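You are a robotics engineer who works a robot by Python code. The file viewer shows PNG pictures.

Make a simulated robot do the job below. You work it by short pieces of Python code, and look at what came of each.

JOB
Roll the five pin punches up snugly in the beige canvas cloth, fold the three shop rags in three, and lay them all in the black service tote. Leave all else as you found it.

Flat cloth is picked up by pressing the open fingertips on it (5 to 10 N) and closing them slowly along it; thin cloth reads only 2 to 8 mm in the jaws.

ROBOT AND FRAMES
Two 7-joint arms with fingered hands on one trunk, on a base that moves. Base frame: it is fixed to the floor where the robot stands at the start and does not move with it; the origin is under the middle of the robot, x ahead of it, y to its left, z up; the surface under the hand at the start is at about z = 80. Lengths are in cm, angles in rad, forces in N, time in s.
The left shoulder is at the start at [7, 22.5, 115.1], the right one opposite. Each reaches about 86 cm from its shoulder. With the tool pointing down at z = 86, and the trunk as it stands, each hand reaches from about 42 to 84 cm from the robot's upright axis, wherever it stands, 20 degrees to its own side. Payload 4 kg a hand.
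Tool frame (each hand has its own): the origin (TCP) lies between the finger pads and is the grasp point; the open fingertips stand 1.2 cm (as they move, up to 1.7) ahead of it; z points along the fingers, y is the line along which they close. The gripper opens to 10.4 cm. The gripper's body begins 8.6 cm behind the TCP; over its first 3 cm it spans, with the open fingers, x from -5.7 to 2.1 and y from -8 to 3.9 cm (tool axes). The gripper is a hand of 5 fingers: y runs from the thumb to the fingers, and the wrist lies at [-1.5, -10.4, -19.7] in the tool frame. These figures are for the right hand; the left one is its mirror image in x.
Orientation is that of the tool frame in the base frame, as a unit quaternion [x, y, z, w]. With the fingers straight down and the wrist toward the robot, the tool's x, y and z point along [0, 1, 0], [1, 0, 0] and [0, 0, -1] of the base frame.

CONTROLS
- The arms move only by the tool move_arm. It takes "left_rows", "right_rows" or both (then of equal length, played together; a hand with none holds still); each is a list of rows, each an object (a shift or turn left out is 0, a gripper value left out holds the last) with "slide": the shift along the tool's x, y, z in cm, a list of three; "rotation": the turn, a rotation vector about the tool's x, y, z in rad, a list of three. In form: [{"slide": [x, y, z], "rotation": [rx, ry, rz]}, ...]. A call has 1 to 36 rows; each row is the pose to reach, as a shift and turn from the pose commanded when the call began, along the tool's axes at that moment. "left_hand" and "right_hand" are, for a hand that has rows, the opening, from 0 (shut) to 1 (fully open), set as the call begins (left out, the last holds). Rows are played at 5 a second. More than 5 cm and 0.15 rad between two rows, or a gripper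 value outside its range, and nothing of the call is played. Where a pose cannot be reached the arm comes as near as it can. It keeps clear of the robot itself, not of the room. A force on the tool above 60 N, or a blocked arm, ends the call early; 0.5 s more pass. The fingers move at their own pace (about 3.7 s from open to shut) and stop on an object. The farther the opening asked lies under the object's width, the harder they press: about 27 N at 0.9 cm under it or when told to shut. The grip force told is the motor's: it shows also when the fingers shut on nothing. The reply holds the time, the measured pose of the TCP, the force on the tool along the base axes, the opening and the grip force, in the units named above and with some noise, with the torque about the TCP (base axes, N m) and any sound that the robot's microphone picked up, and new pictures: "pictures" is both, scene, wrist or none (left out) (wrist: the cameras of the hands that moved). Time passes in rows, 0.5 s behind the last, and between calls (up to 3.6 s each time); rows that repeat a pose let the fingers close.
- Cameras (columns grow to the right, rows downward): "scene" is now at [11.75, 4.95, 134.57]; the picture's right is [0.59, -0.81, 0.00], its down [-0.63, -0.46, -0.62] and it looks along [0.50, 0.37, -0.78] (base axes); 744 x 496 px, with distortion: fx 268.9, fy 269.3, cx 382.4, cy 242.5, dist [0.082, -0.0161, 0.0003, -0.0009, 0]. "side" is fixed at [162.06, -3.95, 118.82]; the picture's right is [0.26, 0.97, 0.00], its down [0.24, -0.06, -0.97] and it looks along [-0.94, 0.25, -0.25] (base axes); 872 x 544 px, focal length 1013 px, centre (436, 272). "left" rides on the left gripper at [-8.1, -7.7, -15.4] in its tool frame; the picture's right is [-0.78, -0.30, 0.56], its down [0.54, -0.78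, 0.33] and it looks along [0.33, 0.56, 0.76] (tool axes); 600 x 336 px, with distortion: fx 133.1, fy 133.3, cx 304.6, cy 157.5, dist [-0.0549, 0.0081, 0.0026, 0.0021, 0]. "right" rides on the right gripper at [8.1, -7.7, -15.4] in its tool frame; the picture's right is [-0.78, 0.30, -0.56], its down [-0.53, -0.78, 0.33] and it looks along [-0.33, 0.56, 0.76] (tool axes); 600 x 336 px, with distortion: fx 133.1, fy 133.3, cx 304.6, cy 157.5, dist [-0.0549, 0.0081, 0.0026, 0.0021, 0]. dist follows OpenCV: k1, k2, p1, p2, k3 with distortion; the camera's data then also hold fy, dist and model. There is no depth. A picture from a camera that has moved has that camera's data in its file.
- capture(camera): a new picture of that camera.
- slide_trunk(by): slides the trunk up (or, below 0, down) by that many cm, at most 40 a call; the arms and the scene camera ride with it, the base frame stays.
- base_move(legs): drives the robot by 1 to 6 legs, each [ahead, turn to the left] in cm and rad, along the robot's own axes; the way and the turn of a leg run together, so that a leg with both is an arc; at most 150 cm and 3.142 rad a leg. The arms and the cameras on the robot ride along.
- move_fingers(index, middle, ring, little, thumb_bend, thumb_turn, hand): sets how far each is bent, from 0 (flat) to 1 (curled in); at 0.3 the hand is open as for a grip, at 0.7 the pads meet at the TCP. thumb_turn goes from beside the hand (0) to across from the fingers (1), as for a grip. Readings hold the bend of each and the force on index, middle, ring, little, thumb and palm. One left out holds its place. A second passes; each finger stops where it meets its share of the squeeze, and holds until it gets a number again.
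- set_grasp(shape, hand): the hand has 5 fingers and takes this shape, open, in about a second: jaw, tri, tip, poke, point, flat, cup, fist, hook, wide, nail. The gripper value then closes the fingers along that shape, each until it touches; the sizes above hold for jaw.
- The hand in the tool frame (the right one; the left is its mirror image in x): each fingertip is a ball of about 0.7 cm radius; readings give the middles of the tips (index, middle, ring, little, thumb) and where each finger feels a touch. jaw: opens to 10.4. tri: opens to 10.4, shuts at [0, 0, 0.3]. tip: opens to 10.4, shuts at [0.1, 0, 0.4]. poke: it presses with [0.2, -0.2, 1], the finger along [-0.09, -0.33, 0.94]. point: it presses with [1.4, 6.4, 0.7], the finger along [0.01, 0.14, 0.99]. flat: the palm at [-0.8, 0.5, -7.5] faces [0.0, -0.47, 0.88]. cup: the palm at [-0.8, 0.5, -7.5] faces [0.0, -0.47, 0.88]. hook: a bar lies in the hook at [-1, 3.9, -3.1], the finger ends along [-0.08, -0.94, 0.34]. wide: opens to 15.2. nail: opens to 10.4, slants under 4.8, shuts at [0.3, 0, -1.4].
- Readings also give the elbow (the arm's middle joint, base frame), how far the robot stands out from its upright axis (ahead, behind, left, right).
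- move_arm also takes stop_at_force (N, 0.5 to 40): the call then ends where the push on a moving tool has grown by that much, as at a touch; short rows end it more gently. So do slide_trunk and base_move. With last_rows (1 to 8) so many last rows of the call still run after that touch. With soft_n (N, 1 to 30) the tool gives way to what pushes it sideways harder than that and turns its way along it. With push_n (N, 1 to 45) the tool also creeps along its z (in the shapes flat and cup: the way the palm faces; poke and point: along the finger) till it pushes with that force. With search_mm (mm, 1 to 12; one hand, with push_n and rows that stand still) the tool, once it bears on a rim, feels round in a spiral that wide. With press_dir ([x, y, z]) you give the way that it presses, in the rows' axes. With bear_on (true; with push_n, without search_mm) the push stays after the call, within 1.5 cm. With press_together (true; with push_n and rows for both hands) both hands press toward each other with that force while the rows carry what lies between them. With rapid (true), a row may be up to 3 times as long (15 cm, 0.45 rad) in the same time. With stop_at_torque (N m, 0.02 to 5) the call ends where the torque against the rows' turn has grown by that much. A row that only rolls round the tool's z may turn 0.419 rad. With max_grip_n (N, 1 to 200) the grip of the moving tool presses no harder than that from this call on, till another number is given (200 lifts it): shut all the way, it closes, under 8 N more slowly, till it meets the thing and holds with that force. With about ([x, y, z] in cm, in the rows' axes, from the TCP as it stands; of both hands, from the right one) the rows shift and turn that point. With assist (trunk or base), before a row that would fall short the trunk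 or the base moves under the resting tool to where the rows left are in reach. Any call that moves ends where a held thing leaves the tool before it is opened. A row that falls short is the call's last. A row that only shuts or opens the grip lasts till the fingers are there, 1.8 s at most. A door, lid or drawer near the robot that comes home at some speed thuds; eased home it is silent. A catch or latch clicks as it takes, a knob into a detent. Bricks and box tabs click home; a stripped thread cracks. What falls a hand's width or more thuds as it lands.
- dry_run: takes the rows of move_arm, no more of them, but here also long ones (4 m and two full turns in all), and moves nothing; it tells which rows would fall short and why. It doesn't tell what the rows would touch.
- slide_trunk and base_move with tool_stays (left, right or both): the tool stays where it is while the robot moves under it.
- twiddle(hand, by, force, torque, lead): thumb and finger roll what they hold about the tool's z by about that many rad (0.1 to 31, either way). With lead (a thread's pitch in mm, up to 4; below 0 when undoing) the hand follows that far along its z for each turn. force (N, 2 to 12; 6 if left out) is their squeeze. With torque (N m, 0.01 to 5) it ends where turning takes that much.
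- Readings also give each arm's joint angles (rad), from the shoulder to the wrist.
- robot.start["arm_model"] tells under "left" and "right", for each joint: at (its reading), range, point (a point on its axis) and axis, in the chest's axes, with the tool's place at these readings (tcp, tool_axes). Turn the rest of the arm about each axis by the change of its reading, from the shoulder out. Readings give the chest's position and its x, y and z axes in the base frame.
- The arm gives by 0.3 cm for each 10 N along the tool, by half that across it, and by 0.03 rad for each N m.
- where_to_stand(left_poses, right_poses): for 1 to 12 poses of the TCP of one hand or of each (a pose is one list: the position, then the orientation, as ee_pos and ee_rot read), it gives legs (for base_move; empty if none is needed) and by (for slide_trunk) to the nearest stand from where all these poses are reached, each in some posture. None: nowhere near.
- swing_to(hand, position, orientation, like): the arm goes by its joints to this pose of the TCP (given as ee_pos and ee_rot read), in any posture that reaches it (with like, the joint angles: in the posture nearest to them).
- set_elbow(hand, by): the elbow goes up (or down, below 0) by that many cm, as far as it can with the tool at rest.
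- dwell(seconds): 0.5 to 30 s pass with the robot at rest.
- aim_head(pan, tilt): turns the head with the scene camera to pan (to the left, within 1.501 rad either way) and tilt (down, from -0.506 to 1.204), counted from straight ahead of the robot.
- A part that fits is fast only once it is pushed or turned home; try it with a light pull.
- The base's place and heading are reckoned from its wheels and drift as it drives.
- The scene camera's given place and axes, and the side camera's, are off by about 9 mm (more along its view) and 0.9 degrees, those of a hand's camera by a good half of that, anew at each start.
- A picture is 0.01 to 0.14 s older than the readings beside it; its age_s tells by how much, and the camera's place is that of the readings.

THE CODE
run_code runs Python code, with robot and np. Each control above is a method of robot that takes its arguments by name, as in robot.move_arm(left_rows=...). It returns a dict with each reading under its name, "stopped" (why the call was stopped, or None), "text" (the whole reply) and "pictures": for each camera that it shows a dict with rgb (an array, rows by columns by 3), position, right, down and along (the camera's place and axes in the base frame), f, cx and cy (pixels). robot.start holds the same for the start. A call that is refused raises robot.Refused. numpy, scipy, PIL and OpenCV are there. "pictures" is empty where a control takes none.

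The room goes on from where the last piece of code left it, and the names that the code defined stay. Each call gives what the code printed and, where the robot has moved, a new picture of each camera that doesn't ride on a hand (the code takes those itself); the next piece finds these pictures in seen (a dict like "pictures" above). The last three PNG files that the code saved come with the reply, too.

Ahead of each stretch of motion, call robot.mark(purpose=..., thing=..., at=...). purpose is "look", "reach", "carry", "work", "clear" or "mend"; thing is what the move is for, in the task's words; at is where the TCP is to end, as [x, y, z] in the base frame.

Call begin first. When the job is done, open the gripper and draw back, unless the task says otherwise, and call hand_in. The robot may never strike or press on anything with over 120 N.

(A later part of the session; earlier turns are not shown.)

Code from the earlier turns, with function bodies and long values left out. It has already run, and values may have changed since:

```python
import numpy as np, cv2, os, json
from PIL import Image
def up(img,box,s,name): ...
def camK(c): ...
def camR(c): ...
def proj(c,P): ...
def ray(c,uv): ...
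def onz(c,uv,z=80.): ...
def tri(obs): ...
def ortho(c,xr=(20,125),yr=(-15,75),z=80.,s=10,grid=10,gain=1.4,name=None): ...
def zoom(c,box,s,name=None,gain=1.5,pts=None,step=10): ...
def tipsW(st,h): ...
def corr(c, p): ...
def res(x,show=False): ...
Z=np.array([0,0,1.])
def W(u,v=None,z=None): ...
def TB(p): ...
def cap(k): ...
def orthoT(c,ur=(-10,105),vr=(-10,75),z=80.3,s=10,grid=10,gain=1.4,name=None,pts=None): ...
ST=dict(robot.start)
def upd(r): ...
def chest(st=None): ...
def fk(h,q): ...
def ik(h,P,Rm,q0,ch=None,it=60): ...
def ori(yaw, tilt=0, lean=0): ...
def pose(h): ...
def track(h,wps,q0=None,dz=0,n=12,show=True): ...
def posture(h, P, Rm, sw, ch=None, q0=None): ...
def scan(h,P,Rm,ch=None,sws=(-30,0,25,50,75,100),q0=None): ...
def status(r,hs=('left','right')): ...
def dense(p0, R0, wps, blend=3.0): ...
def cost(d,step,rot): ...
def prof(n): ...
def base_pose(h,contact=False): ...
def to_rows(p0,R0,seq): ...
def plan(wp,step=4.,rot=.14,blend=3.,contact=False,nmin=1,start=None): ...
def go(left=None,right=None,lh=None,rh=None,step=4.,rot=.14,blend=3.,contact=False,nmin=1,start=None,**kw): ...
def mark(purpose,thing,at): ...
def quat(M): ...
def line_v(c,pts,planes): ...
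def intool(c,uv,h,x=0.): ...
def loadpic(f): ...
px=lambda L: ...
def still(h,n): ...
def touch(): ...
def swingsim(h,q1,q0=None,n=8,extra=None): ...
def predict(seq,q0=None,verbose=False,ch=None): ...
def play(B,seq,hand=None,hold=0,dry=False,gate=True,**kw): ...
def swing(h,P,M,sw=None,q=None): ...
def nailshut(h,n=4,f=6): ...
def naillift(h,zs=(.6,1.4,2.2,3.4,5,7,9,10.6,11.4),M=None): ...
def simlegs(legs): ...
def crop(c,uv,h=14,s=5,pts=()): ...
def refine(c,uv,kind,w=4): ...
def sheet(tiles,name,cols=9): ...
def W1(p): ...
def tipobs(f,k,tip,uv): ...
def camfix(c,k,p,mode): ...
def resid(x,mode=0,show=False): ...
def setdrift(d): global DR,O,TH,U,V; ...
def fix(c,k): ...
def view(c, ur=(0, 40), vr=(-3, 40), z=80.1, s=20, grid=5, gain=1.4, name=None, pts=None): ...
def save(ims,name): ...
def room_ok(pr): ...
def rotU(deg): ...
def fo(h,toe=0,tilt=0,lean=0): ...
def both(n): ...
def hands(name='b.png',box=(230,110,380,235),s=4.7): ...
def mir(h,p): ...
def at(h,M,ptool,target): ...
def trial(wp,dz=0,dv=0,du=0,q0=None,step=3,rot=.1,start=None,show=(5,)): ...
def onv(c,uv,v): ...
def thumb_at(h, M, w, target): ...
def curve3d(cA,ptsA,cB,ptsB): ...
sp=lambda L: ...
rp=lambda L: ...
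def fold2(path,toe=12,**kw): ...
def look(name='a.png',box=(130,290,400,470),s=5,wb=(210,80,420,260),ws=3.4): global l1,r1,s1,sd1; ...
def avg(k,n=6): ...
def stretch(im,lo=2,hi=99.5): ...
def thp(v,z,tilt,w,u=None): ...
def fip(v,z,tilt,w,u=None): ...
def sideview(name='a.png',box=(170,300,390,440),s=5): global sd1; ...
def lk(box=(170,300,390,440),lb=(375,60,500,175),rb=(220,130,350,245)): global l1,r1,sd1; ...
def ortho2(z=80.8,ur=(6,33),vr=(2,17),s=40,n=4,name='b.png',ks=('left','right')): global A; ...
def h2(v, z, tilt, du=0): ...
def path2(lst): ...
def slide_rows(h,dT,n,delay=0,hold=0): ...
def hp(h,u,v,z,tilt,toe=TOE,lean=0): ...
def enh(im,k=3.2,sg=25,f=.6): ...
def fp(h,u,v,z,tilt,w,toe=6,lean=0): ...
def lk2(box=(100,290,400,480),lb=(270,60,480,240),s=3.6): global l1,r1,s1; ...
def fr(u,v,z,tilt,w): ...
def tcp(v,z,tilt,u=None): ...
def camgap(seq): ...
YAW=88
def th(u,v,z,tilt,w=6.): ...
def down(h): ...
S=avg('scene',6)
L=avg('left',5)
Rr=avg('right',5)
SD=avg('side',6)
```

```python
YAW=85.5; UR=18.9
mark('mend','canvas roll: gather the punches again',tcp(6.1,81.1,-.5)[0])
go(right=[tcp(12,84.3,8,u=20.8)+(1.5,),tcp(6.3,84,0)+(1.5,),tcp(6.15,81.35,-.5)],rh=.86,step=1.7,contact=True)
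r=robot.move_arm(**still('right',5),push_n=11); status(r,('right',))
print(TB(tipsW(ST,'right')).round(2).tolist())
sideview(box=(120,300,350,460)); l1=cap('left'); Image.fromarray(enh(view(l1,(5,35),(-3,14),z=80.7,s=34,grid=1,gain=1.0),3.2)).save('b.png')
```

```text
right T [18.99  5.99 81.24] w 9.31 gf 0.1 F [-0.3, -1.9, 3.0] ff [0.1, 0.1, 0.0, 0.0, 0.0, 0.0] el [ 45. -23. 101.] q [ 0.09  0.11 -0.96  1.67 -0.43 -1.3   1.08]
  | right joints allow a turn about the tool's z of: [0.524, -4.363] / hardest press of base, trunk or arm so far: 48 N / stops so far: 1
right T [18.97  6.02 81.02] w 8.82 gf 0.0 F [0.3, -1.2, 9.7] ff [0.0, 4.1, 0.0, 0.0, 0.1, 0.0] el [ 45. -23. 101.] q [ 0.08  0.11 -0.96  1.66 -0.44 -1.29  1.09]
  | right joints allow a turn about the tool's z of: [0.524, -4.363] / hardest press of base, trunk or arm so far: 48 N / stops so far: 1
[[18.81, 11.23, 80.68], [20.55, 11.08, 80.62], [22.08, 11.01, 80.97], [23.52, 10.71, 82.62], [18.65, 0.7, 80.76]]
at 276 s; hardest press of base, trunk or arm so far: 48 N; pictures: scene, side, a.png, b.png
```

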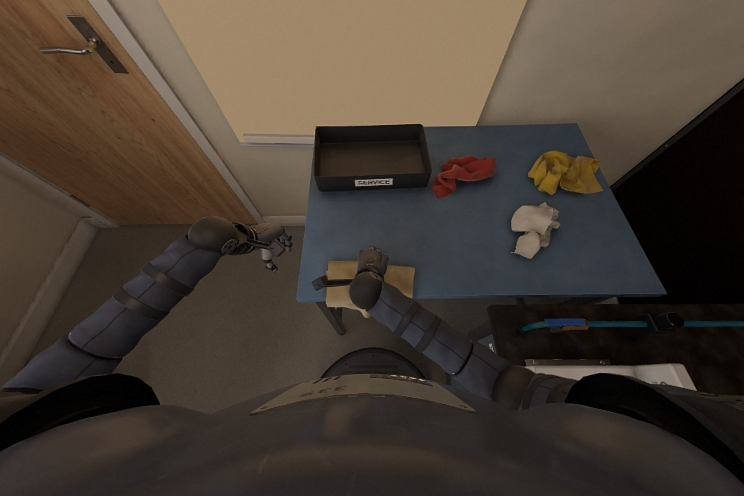

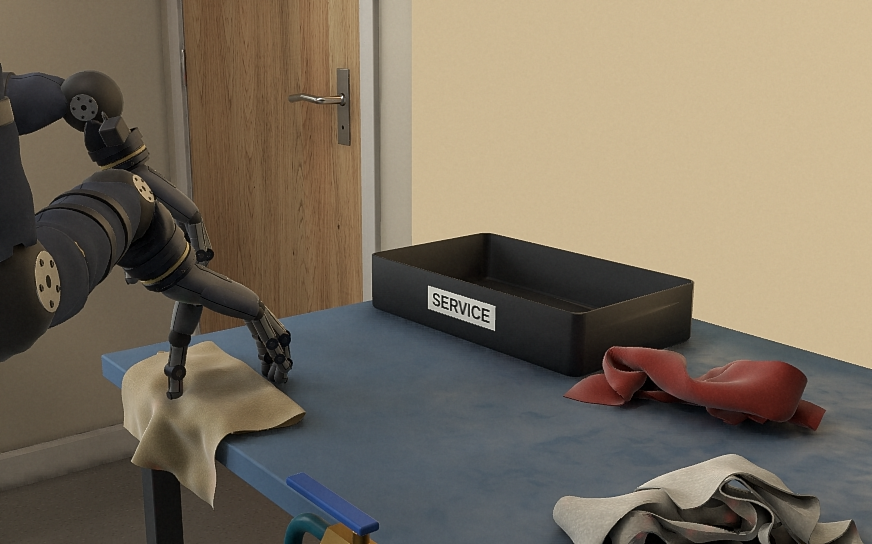

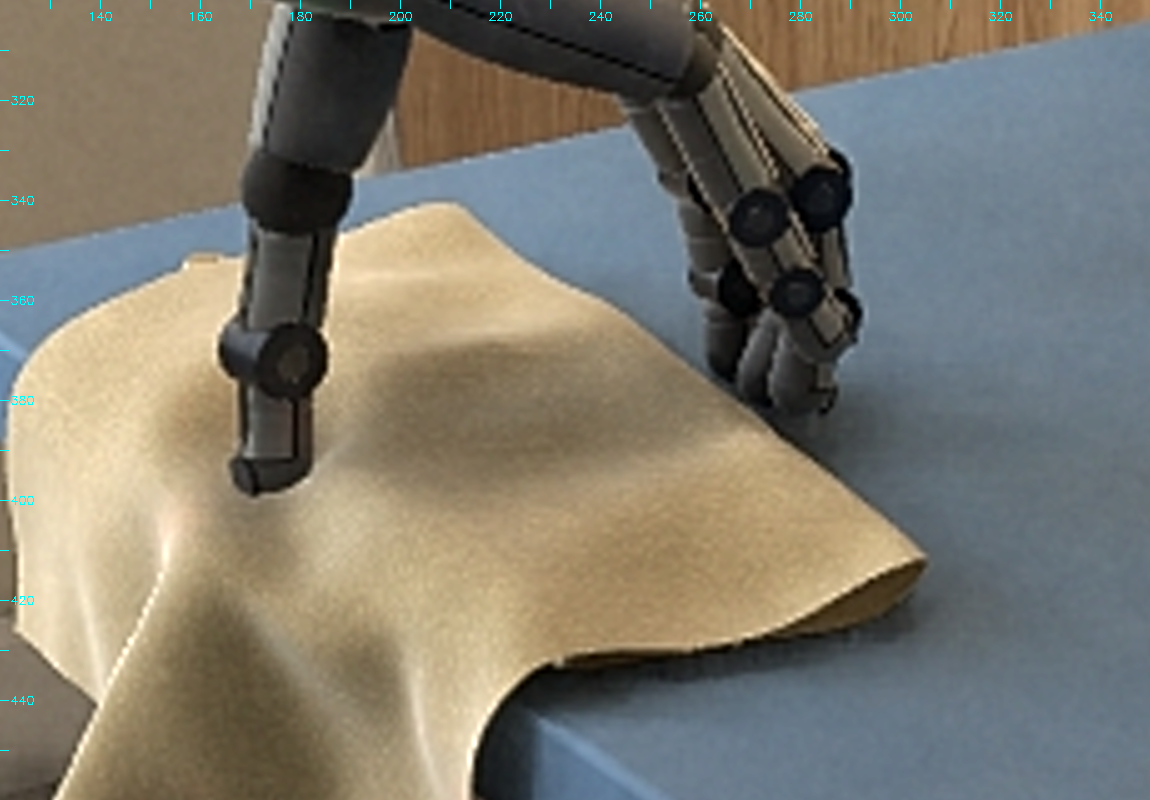

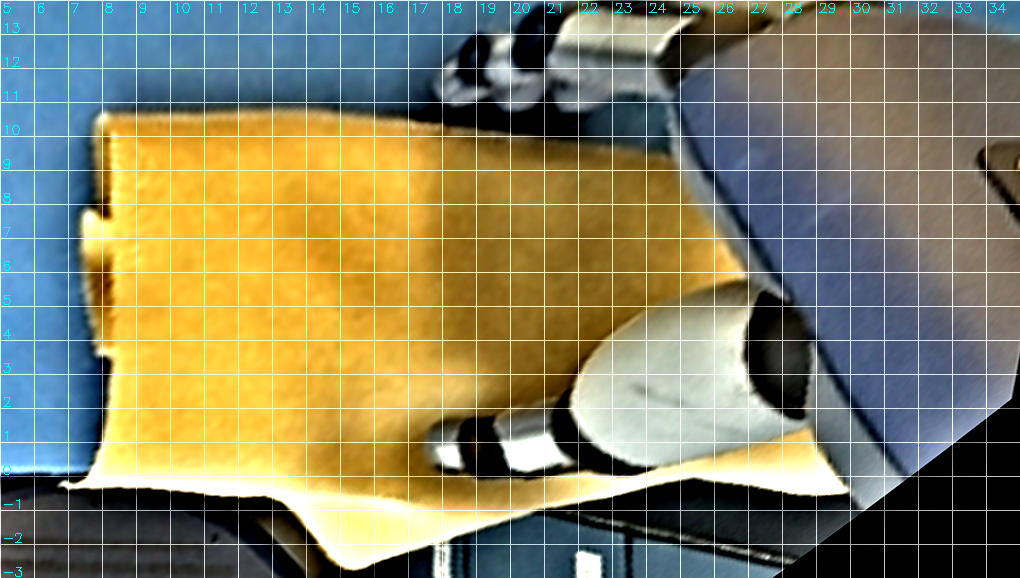

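```python
r=robot.move_arm(**still('right',12),right_hand=.22,max_grip_n=25,push_n=12); status(r,('right',))
print(TB(tipsW(ST,'right')).round(2).tolist(),ST['right_touch'])
sideview(box=(120,300,350,460)); l1=cap('left'); Image.fromarray(enh(view(l1,(5,35),(-3,14),z=80.7,s=34,grid=1,gain=1.0),3.2)).save('b.png')
```

```text
right T [18.9   6.14 81.08] w 5.34 gf 25.1 F [-0.8, -2.0, 11.0] ff [3.9, 0.9, 0.0, 0.0, 0.4, 0.0] el [ 44. -23. 101.] q [ 0.09  0.1  -0.96  1.66 -0.44 -1.29  1.08]
  | right joints allow a turn about the tool's z of: [0.524, -4.363] / hardest press of base, trunk or arm so far: 48 N / stops so far: 1
[[18.56, 9.09, 80.69], [20.36, 8.98, 80.71], [21.78, 8.68, 81.08], [23.4, 8.31, 82.37], [18.44, 1.78, 80.79]] [[0.81, 2.65, 0.65], [-0.78, 2.75, 1.18], None, None, [0.01, -3.68, 0.39]]
at 280 s; hardest press of base, trunk or arm so far: 48 N; pictures: scene, side, a.png, b.png
```

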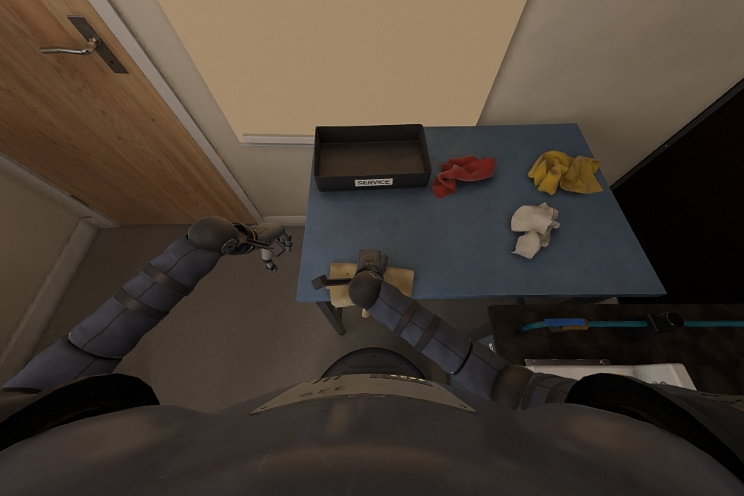

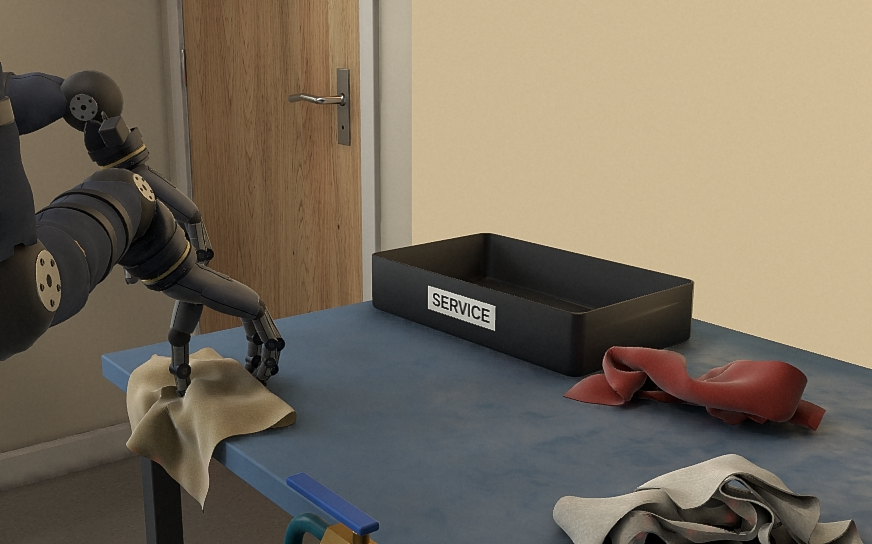

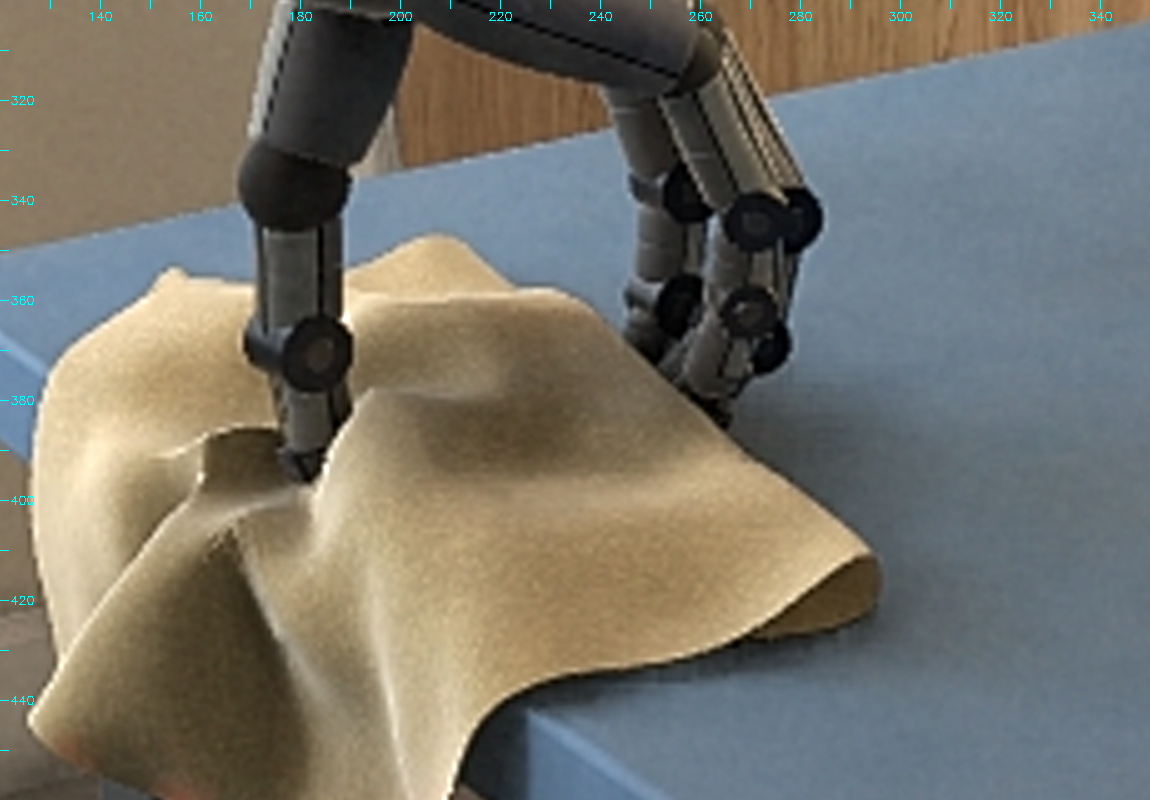

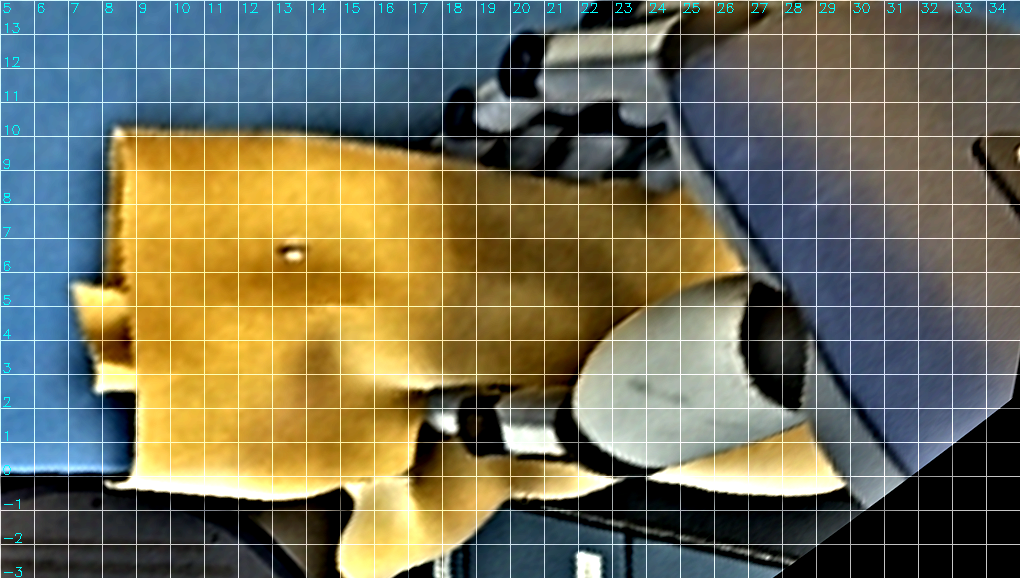

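```python
r=robot.move_arm(right_rows=slide_rows('right',[0,0.2,.9],9)); status(r,('right',))
print(TB(tipsW(ST,'right')).round(2).tolist(),ST['right_touch'])
sideview(box=(120,300,350,460)); l1=cap('left'); Image.fromarray(enh(view(l1,(5,35),(-3,14),z=81,s=34,grid=1,gain=1.0),3.2)).save('b.png')
```

```text
right T [18.95  6.45 81.85] w 1.62 gf 8.2 F [-0.3, 1.8, 7.2] ff [0.0, 0.0, 0.1, 0.0, 0.0, 0.1] el [ 44. -23. 101.] q [ 0.09  0.1  -0.96  1.68 -0.43 -1.31  1.07]
  | right joints allow a turn about the tool's z of: [0.524, -4.363] / hardest press of base, trunk or arm so far: 48 N / stops so far: 1
[[18.43, 7.49, 81.5], [20.13, 7.3, 81.56], [21.81, 8.11, 81.86], [23.29, 7.15, 83.04], [18.66, 5.97, 82.02]] [[0.81, 2.65, 0.65], [-0.78, 2.75, 1.18], None, None, [0.01, -3.68, 0.39]]
at 284 s; hardest press of base, trunk or arm so far: 48 N; pictures: scene, side, a.png, b.png
```

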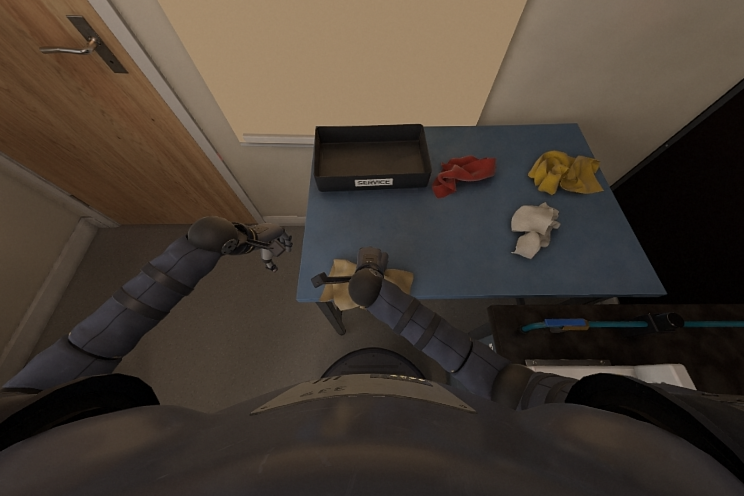

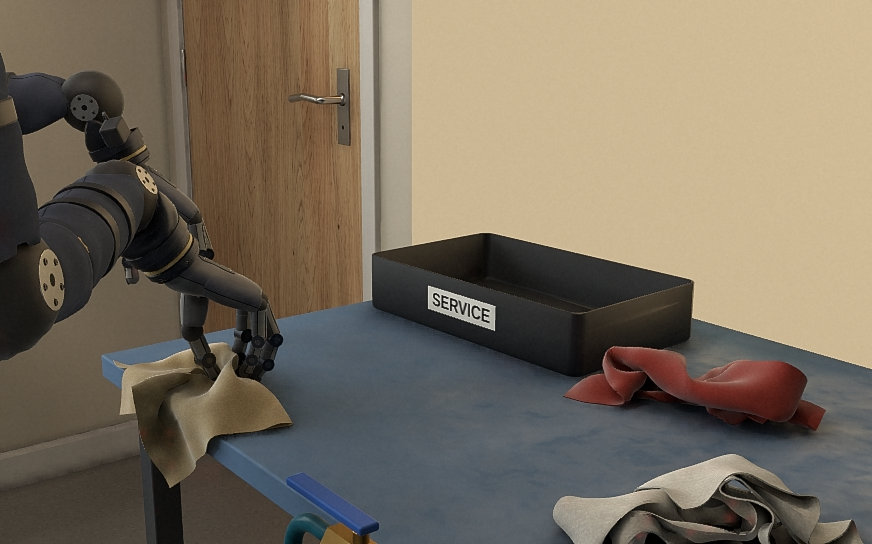

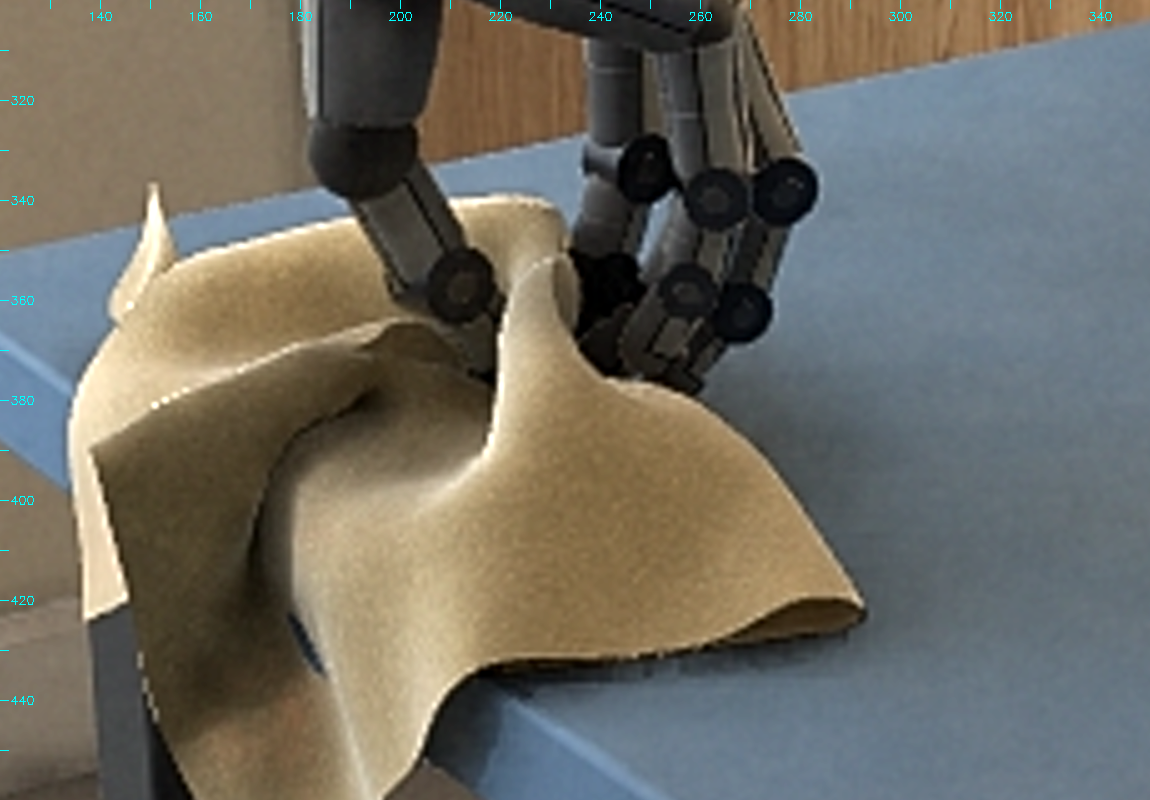

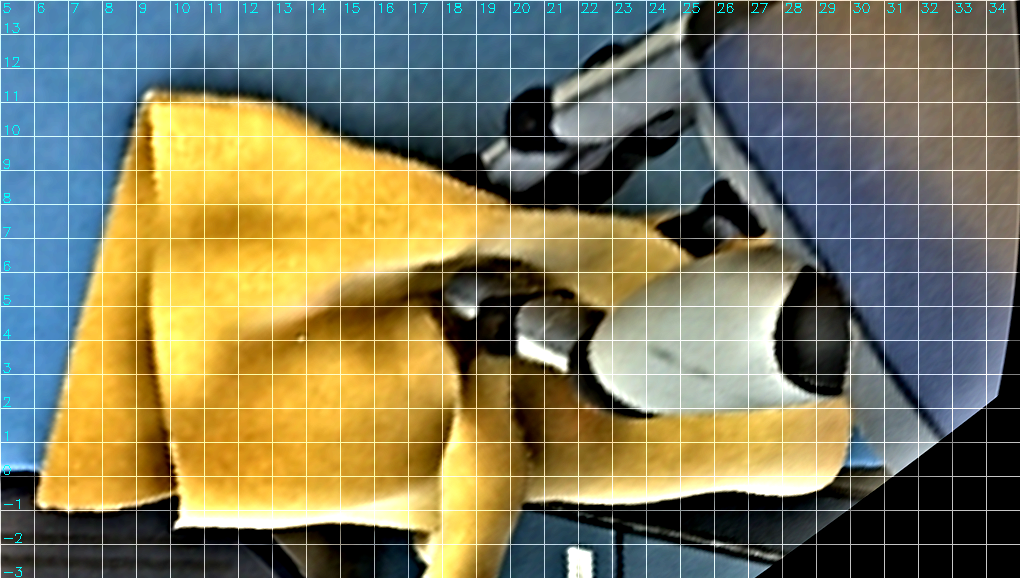

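```python
S=avg('scene',6); L=avg('left',5); Rr=avg('right',5); SD=avg('side',6)
Image.fromarray(np.vstack([enh(view(c,(3,35),(-5,13),z=80.8,s=32,grid=1,gain=1.0),k,f=.6) for c,k in((S,4),(Rr,2.6))])).save('b.png')
Image.fromarray(zoom(SD,(100,330,310,500),5.6,gain=1.5)).save('a.png')
save([zoom(L,(350,40,560,210),4,gain=1.5),zoom(Rr,(190,130,380,290),4.2,gain=1.3)],'c.png')
```

```text
at 284 s; hardest press of base, trunk or arm so far: 48 N; pictures: b.png, a.png, c.png
```

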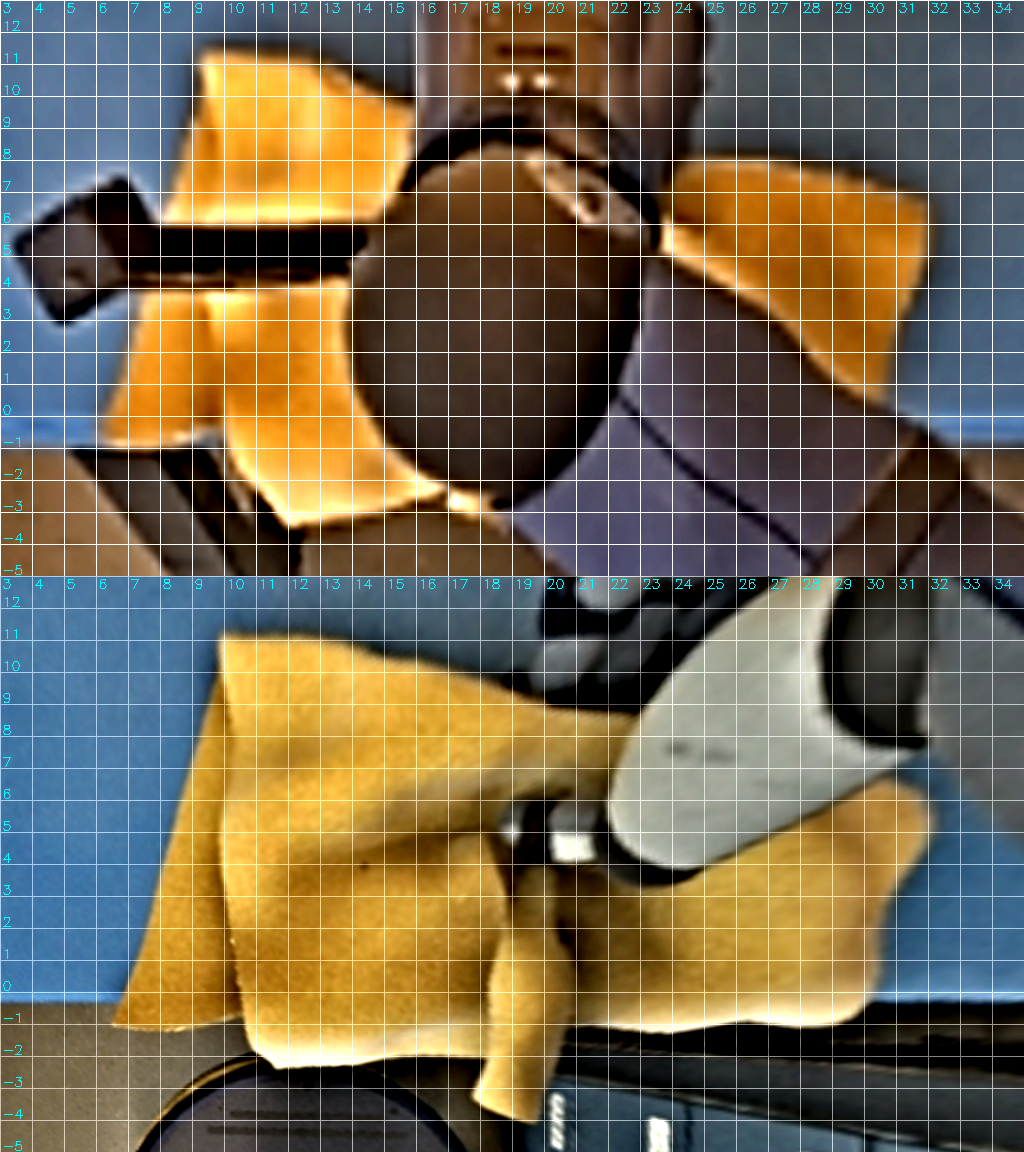

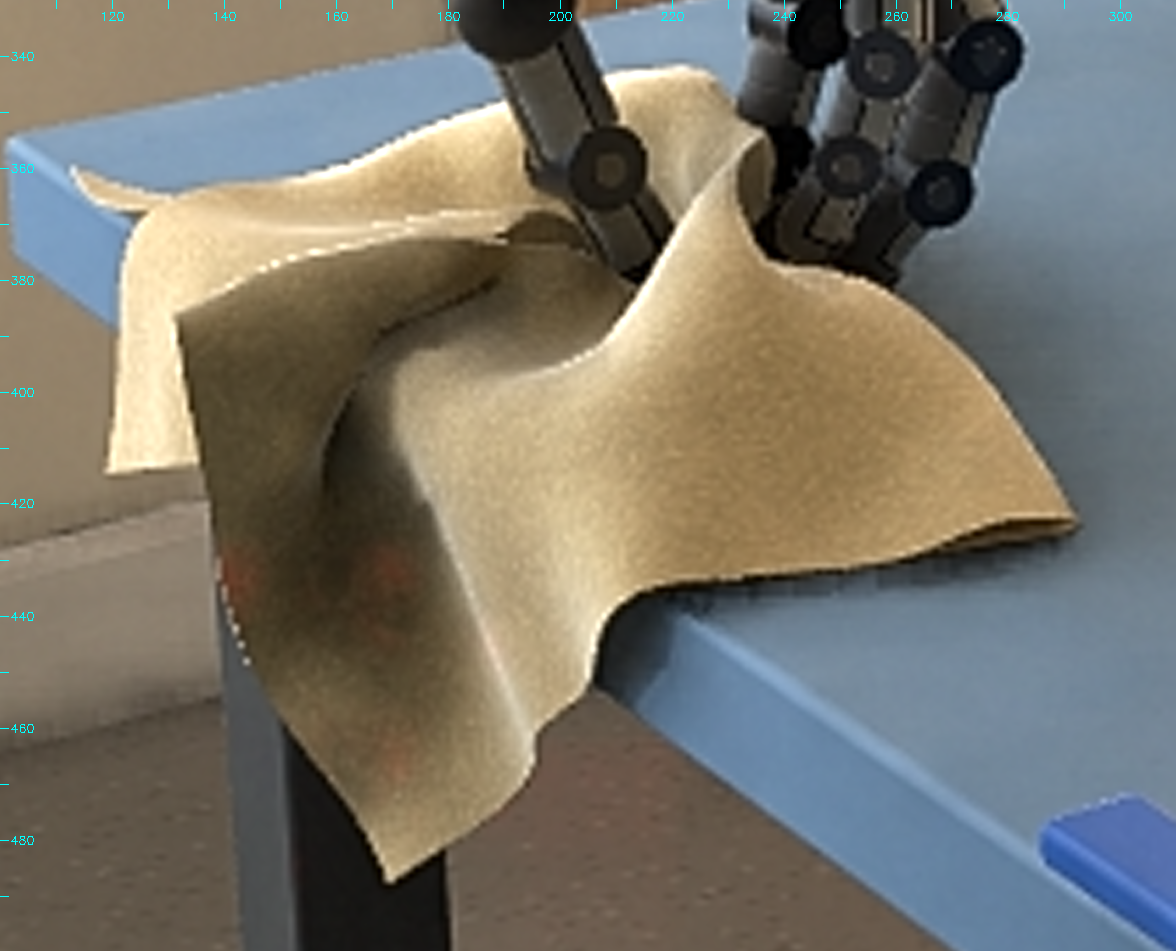

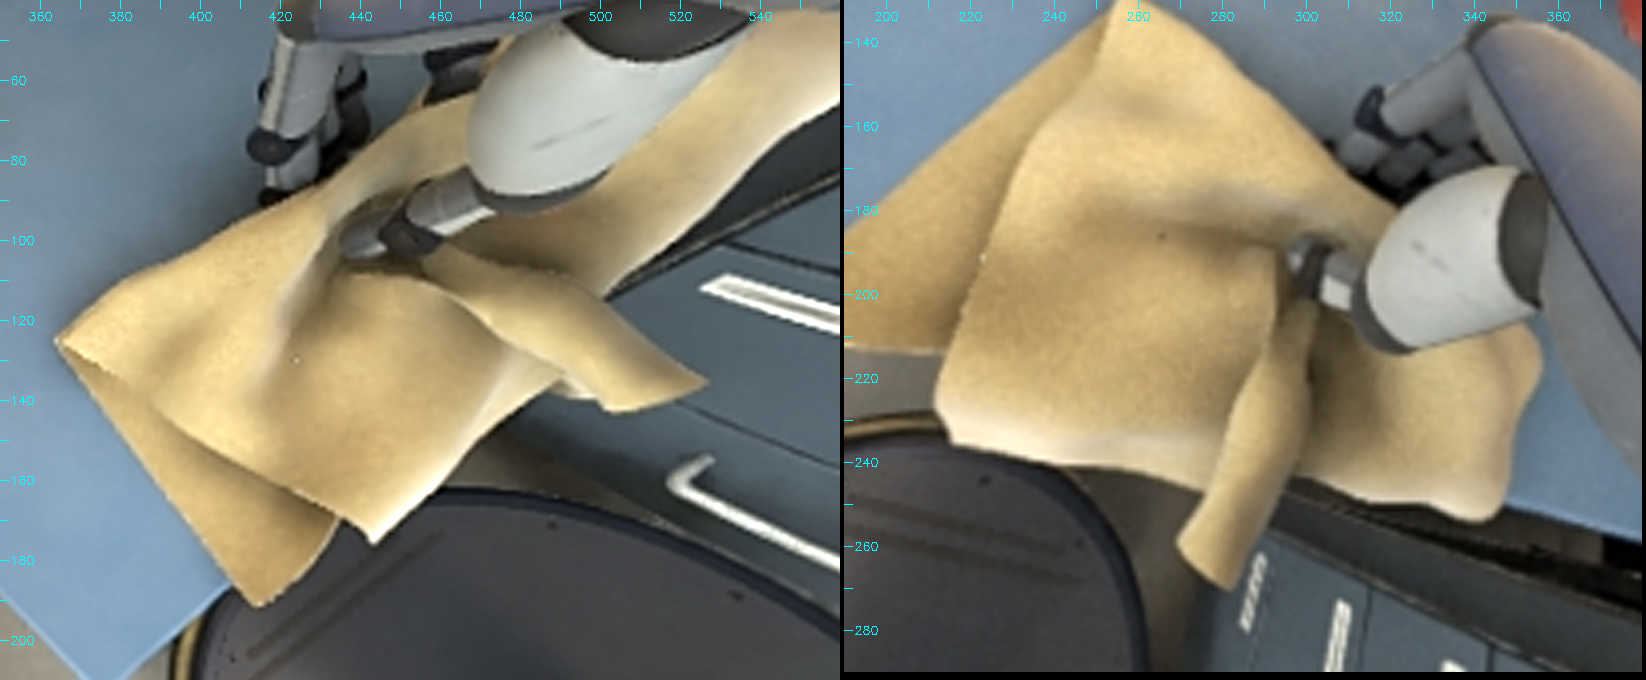

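```python
p0=TB(pose('right')[0])
mark('mend','canvas cloth: draw it away from the edge',W(p0+[0,3.6,1.4]))
M0=pose('right')[1]
go(right=[(W(p0+[0,.9,.8]),M0,.4),(W(p0+[0,3.6,1.4]),M0)],rh=0,max_grip_n=12,step=.6,contact=True)
S=avg('scene',3); L=avg('left',3); SD=avg('side',3)
Image.fromarray(enh(view(L,(3,35),(-5,15),z=80.8,s=32,grid=1,gain=1.0),2.8)).save('b.png')
Image.fromarray(zoom(SD,(100,330,330,500),5,gain=1.5)).save('a.png')
```

```text
right T [19.    9.86 83.03] w 0.0 gf 11.5 F [0.5, -2.3, 0.4] ff [0.0, 0.1, 0.0, 0.1, 0.1, 0.0] el [ 43. -20. 102.] q [ 0.16  0.07 -0.92  1.63 -0.37 -1.32  1.01]
  | right joints allow a turn about the tool's z of: [0.349, -4.014] / hardest press of base, trunk or arm so far: 48 N / stops so far: 1
at 287 s; hardest press of base, trunk or arm so far: 48 N; pictures: scene, side, b.png, a.png
```

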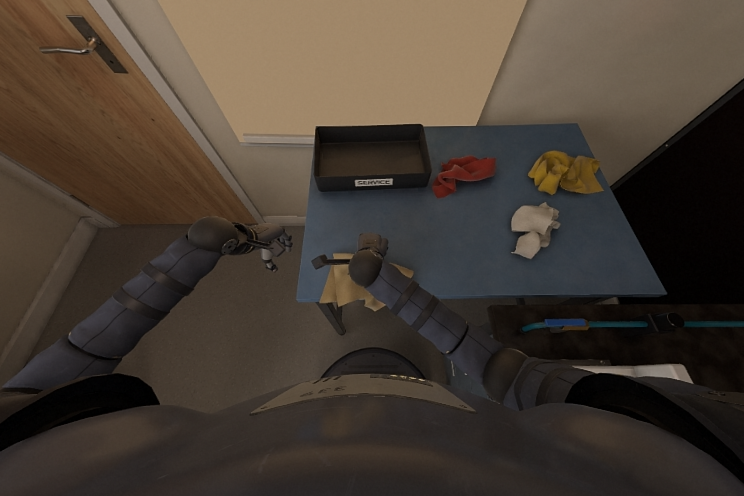

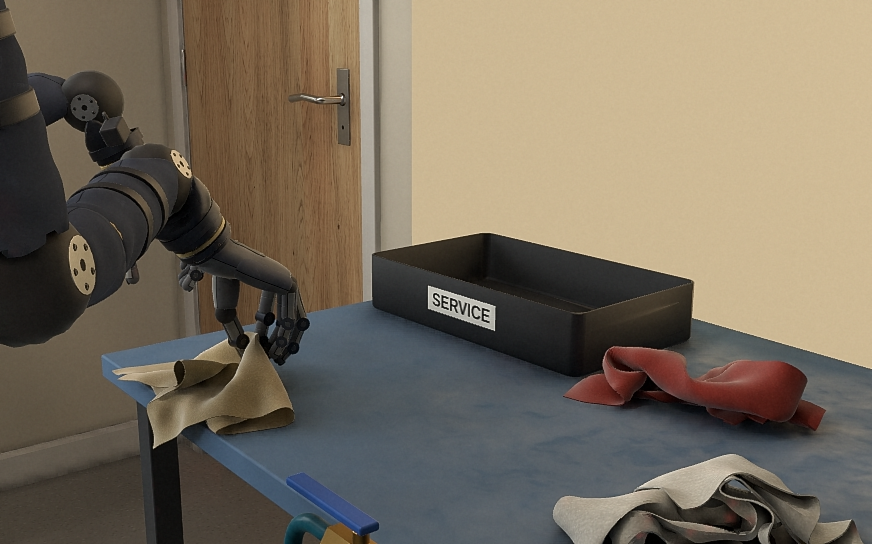

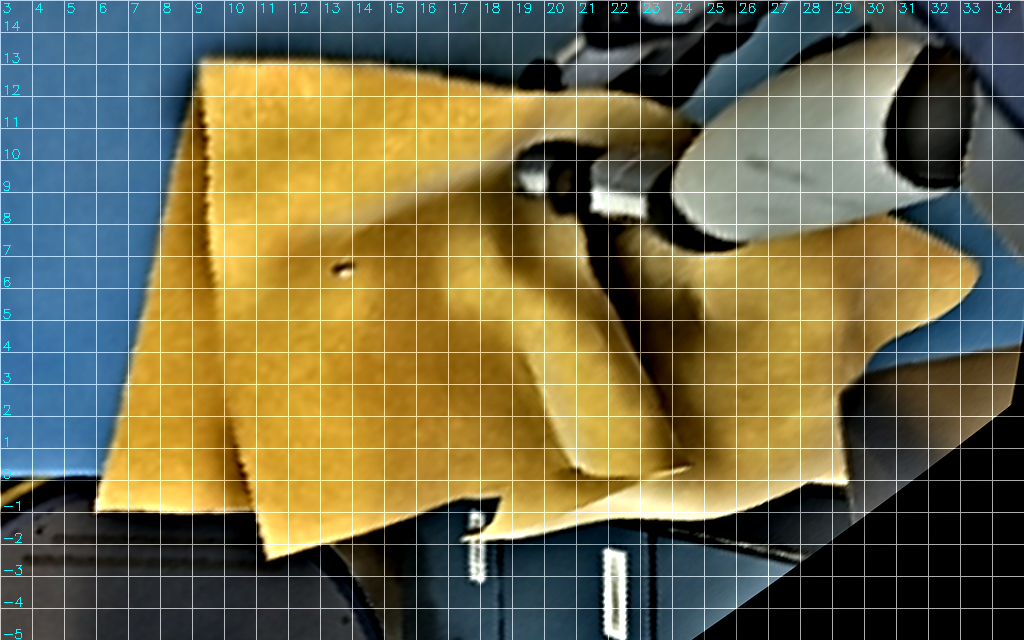

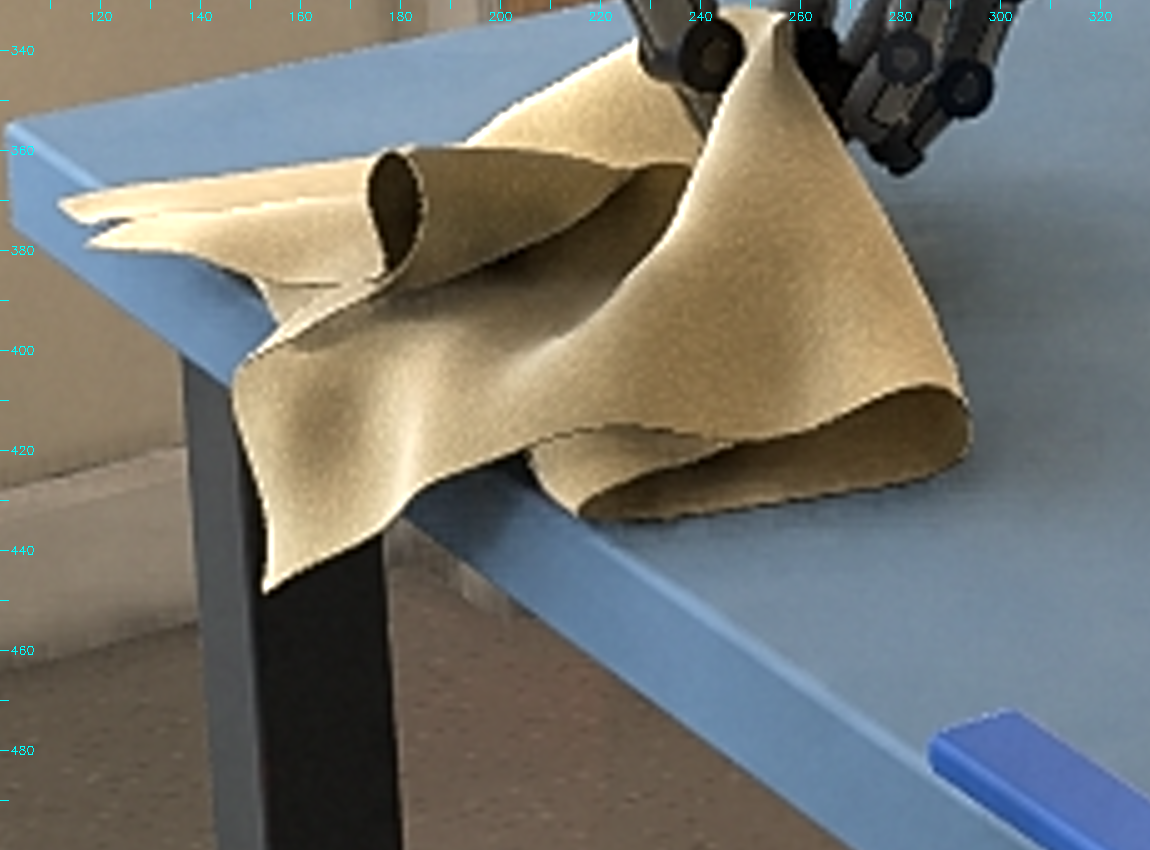

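```python
L=avg('left',8); Rr=avg('right',8)
a=proj(L,W(np.array([[13.6,6.6,80.8]])))[0]; print(a)
b=proj(Rr,W(np.array([[13.1,6.6,81.8]])))[0]; print(b)
x,y=a.round().astype(int); x2,y2=b.round().astype(int)
save([zoom(L,(x-25,y-25,x+25,y+25),12,gain=1.3),zoom(Rr,(x2-25,y2-25,x2+25,y2+25),12,gain=1.15)],'a.png')
Image.fromarray(zoom(Rr,(150,130,400,336),4.5,gain=1.25)).save('b.png')
```

```text
[406.84  122.135]
[252.743 188.009]
at 287 s; hardest press of base, trunk or arm so far: 48 N; pictures: a.png, b.png
```

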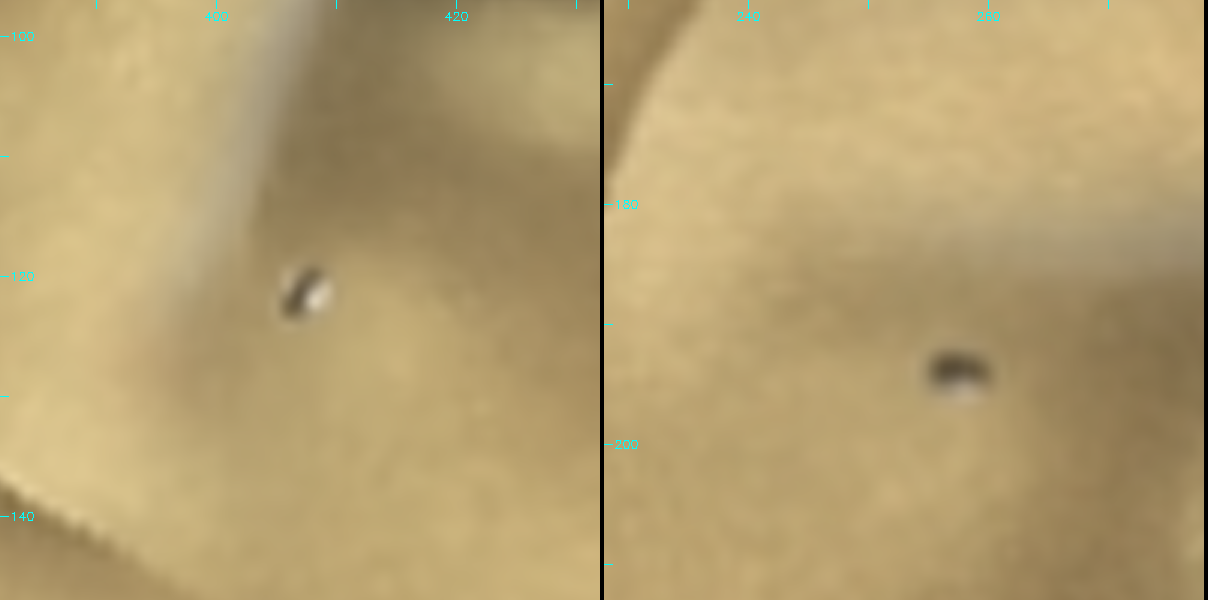

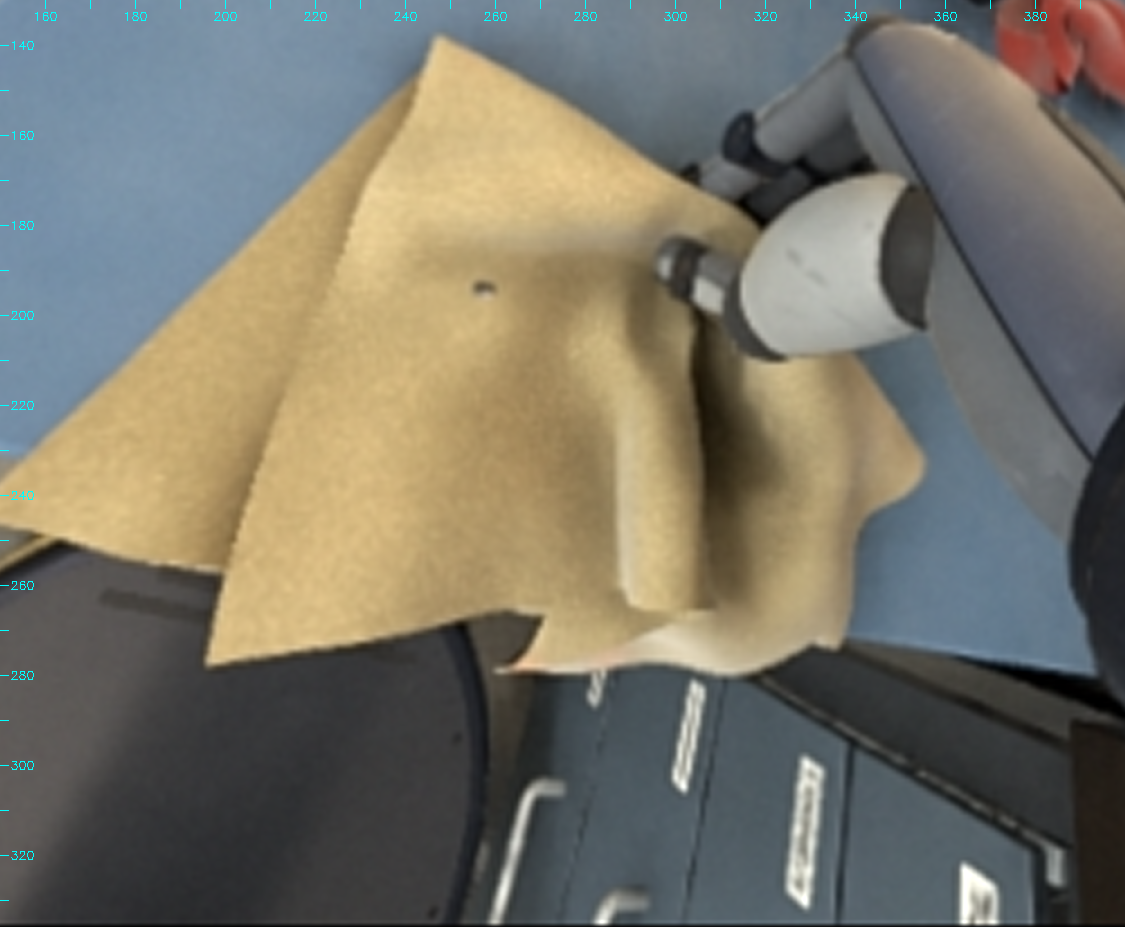

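```python
mark('clear','canvas cloth',W([27,0,89]))
go(right=[(W([19,9.9,83.5]),pose('right')[1],.3),tcp(9.5,87.5,-5,u=19.8)+(2,),hp('right',28,-1,89.5,-25,6)],rh=.43,step=2.0)
S=avg('scene',3); L=avg('left',3); SD=avg('side',3); Rr=avg('right',3)
Image.fromarray(np.vstack([enh(view(c,(3,35),(-7,15),z=80.5,s=28,grid=2,gain=1.0),k) for c,k in((S,3.6),(L,2.8))])).save('b.png')
save([zoom(SD,(100,330,330,500),4,gain=1.5),zoom(Rr,(110,60,340,220),4,gain=1.3)],'a.png')
```

```text
right T [27.98 -1.03 89.53] w 4.41 gf 0.1 F [-1.2, 0.9, 1.5] ff [0.1, 0.0, 0.0, 0.0, 0.1, 0.1] el [ 59. -32. 106.] q [-0.19  0.57 -1.09  2.14 -0.95 -1.12  1.28]
  | right joints allow a turn about the tool's z of: [1.396, -4.363] / hardest press of base, trunk or arm so far: 48 N / stops so far: 1
at 289 s; hardest press of base, trunk or arm so far: 48 N; pictures: scene, side, b.png, a.png
```

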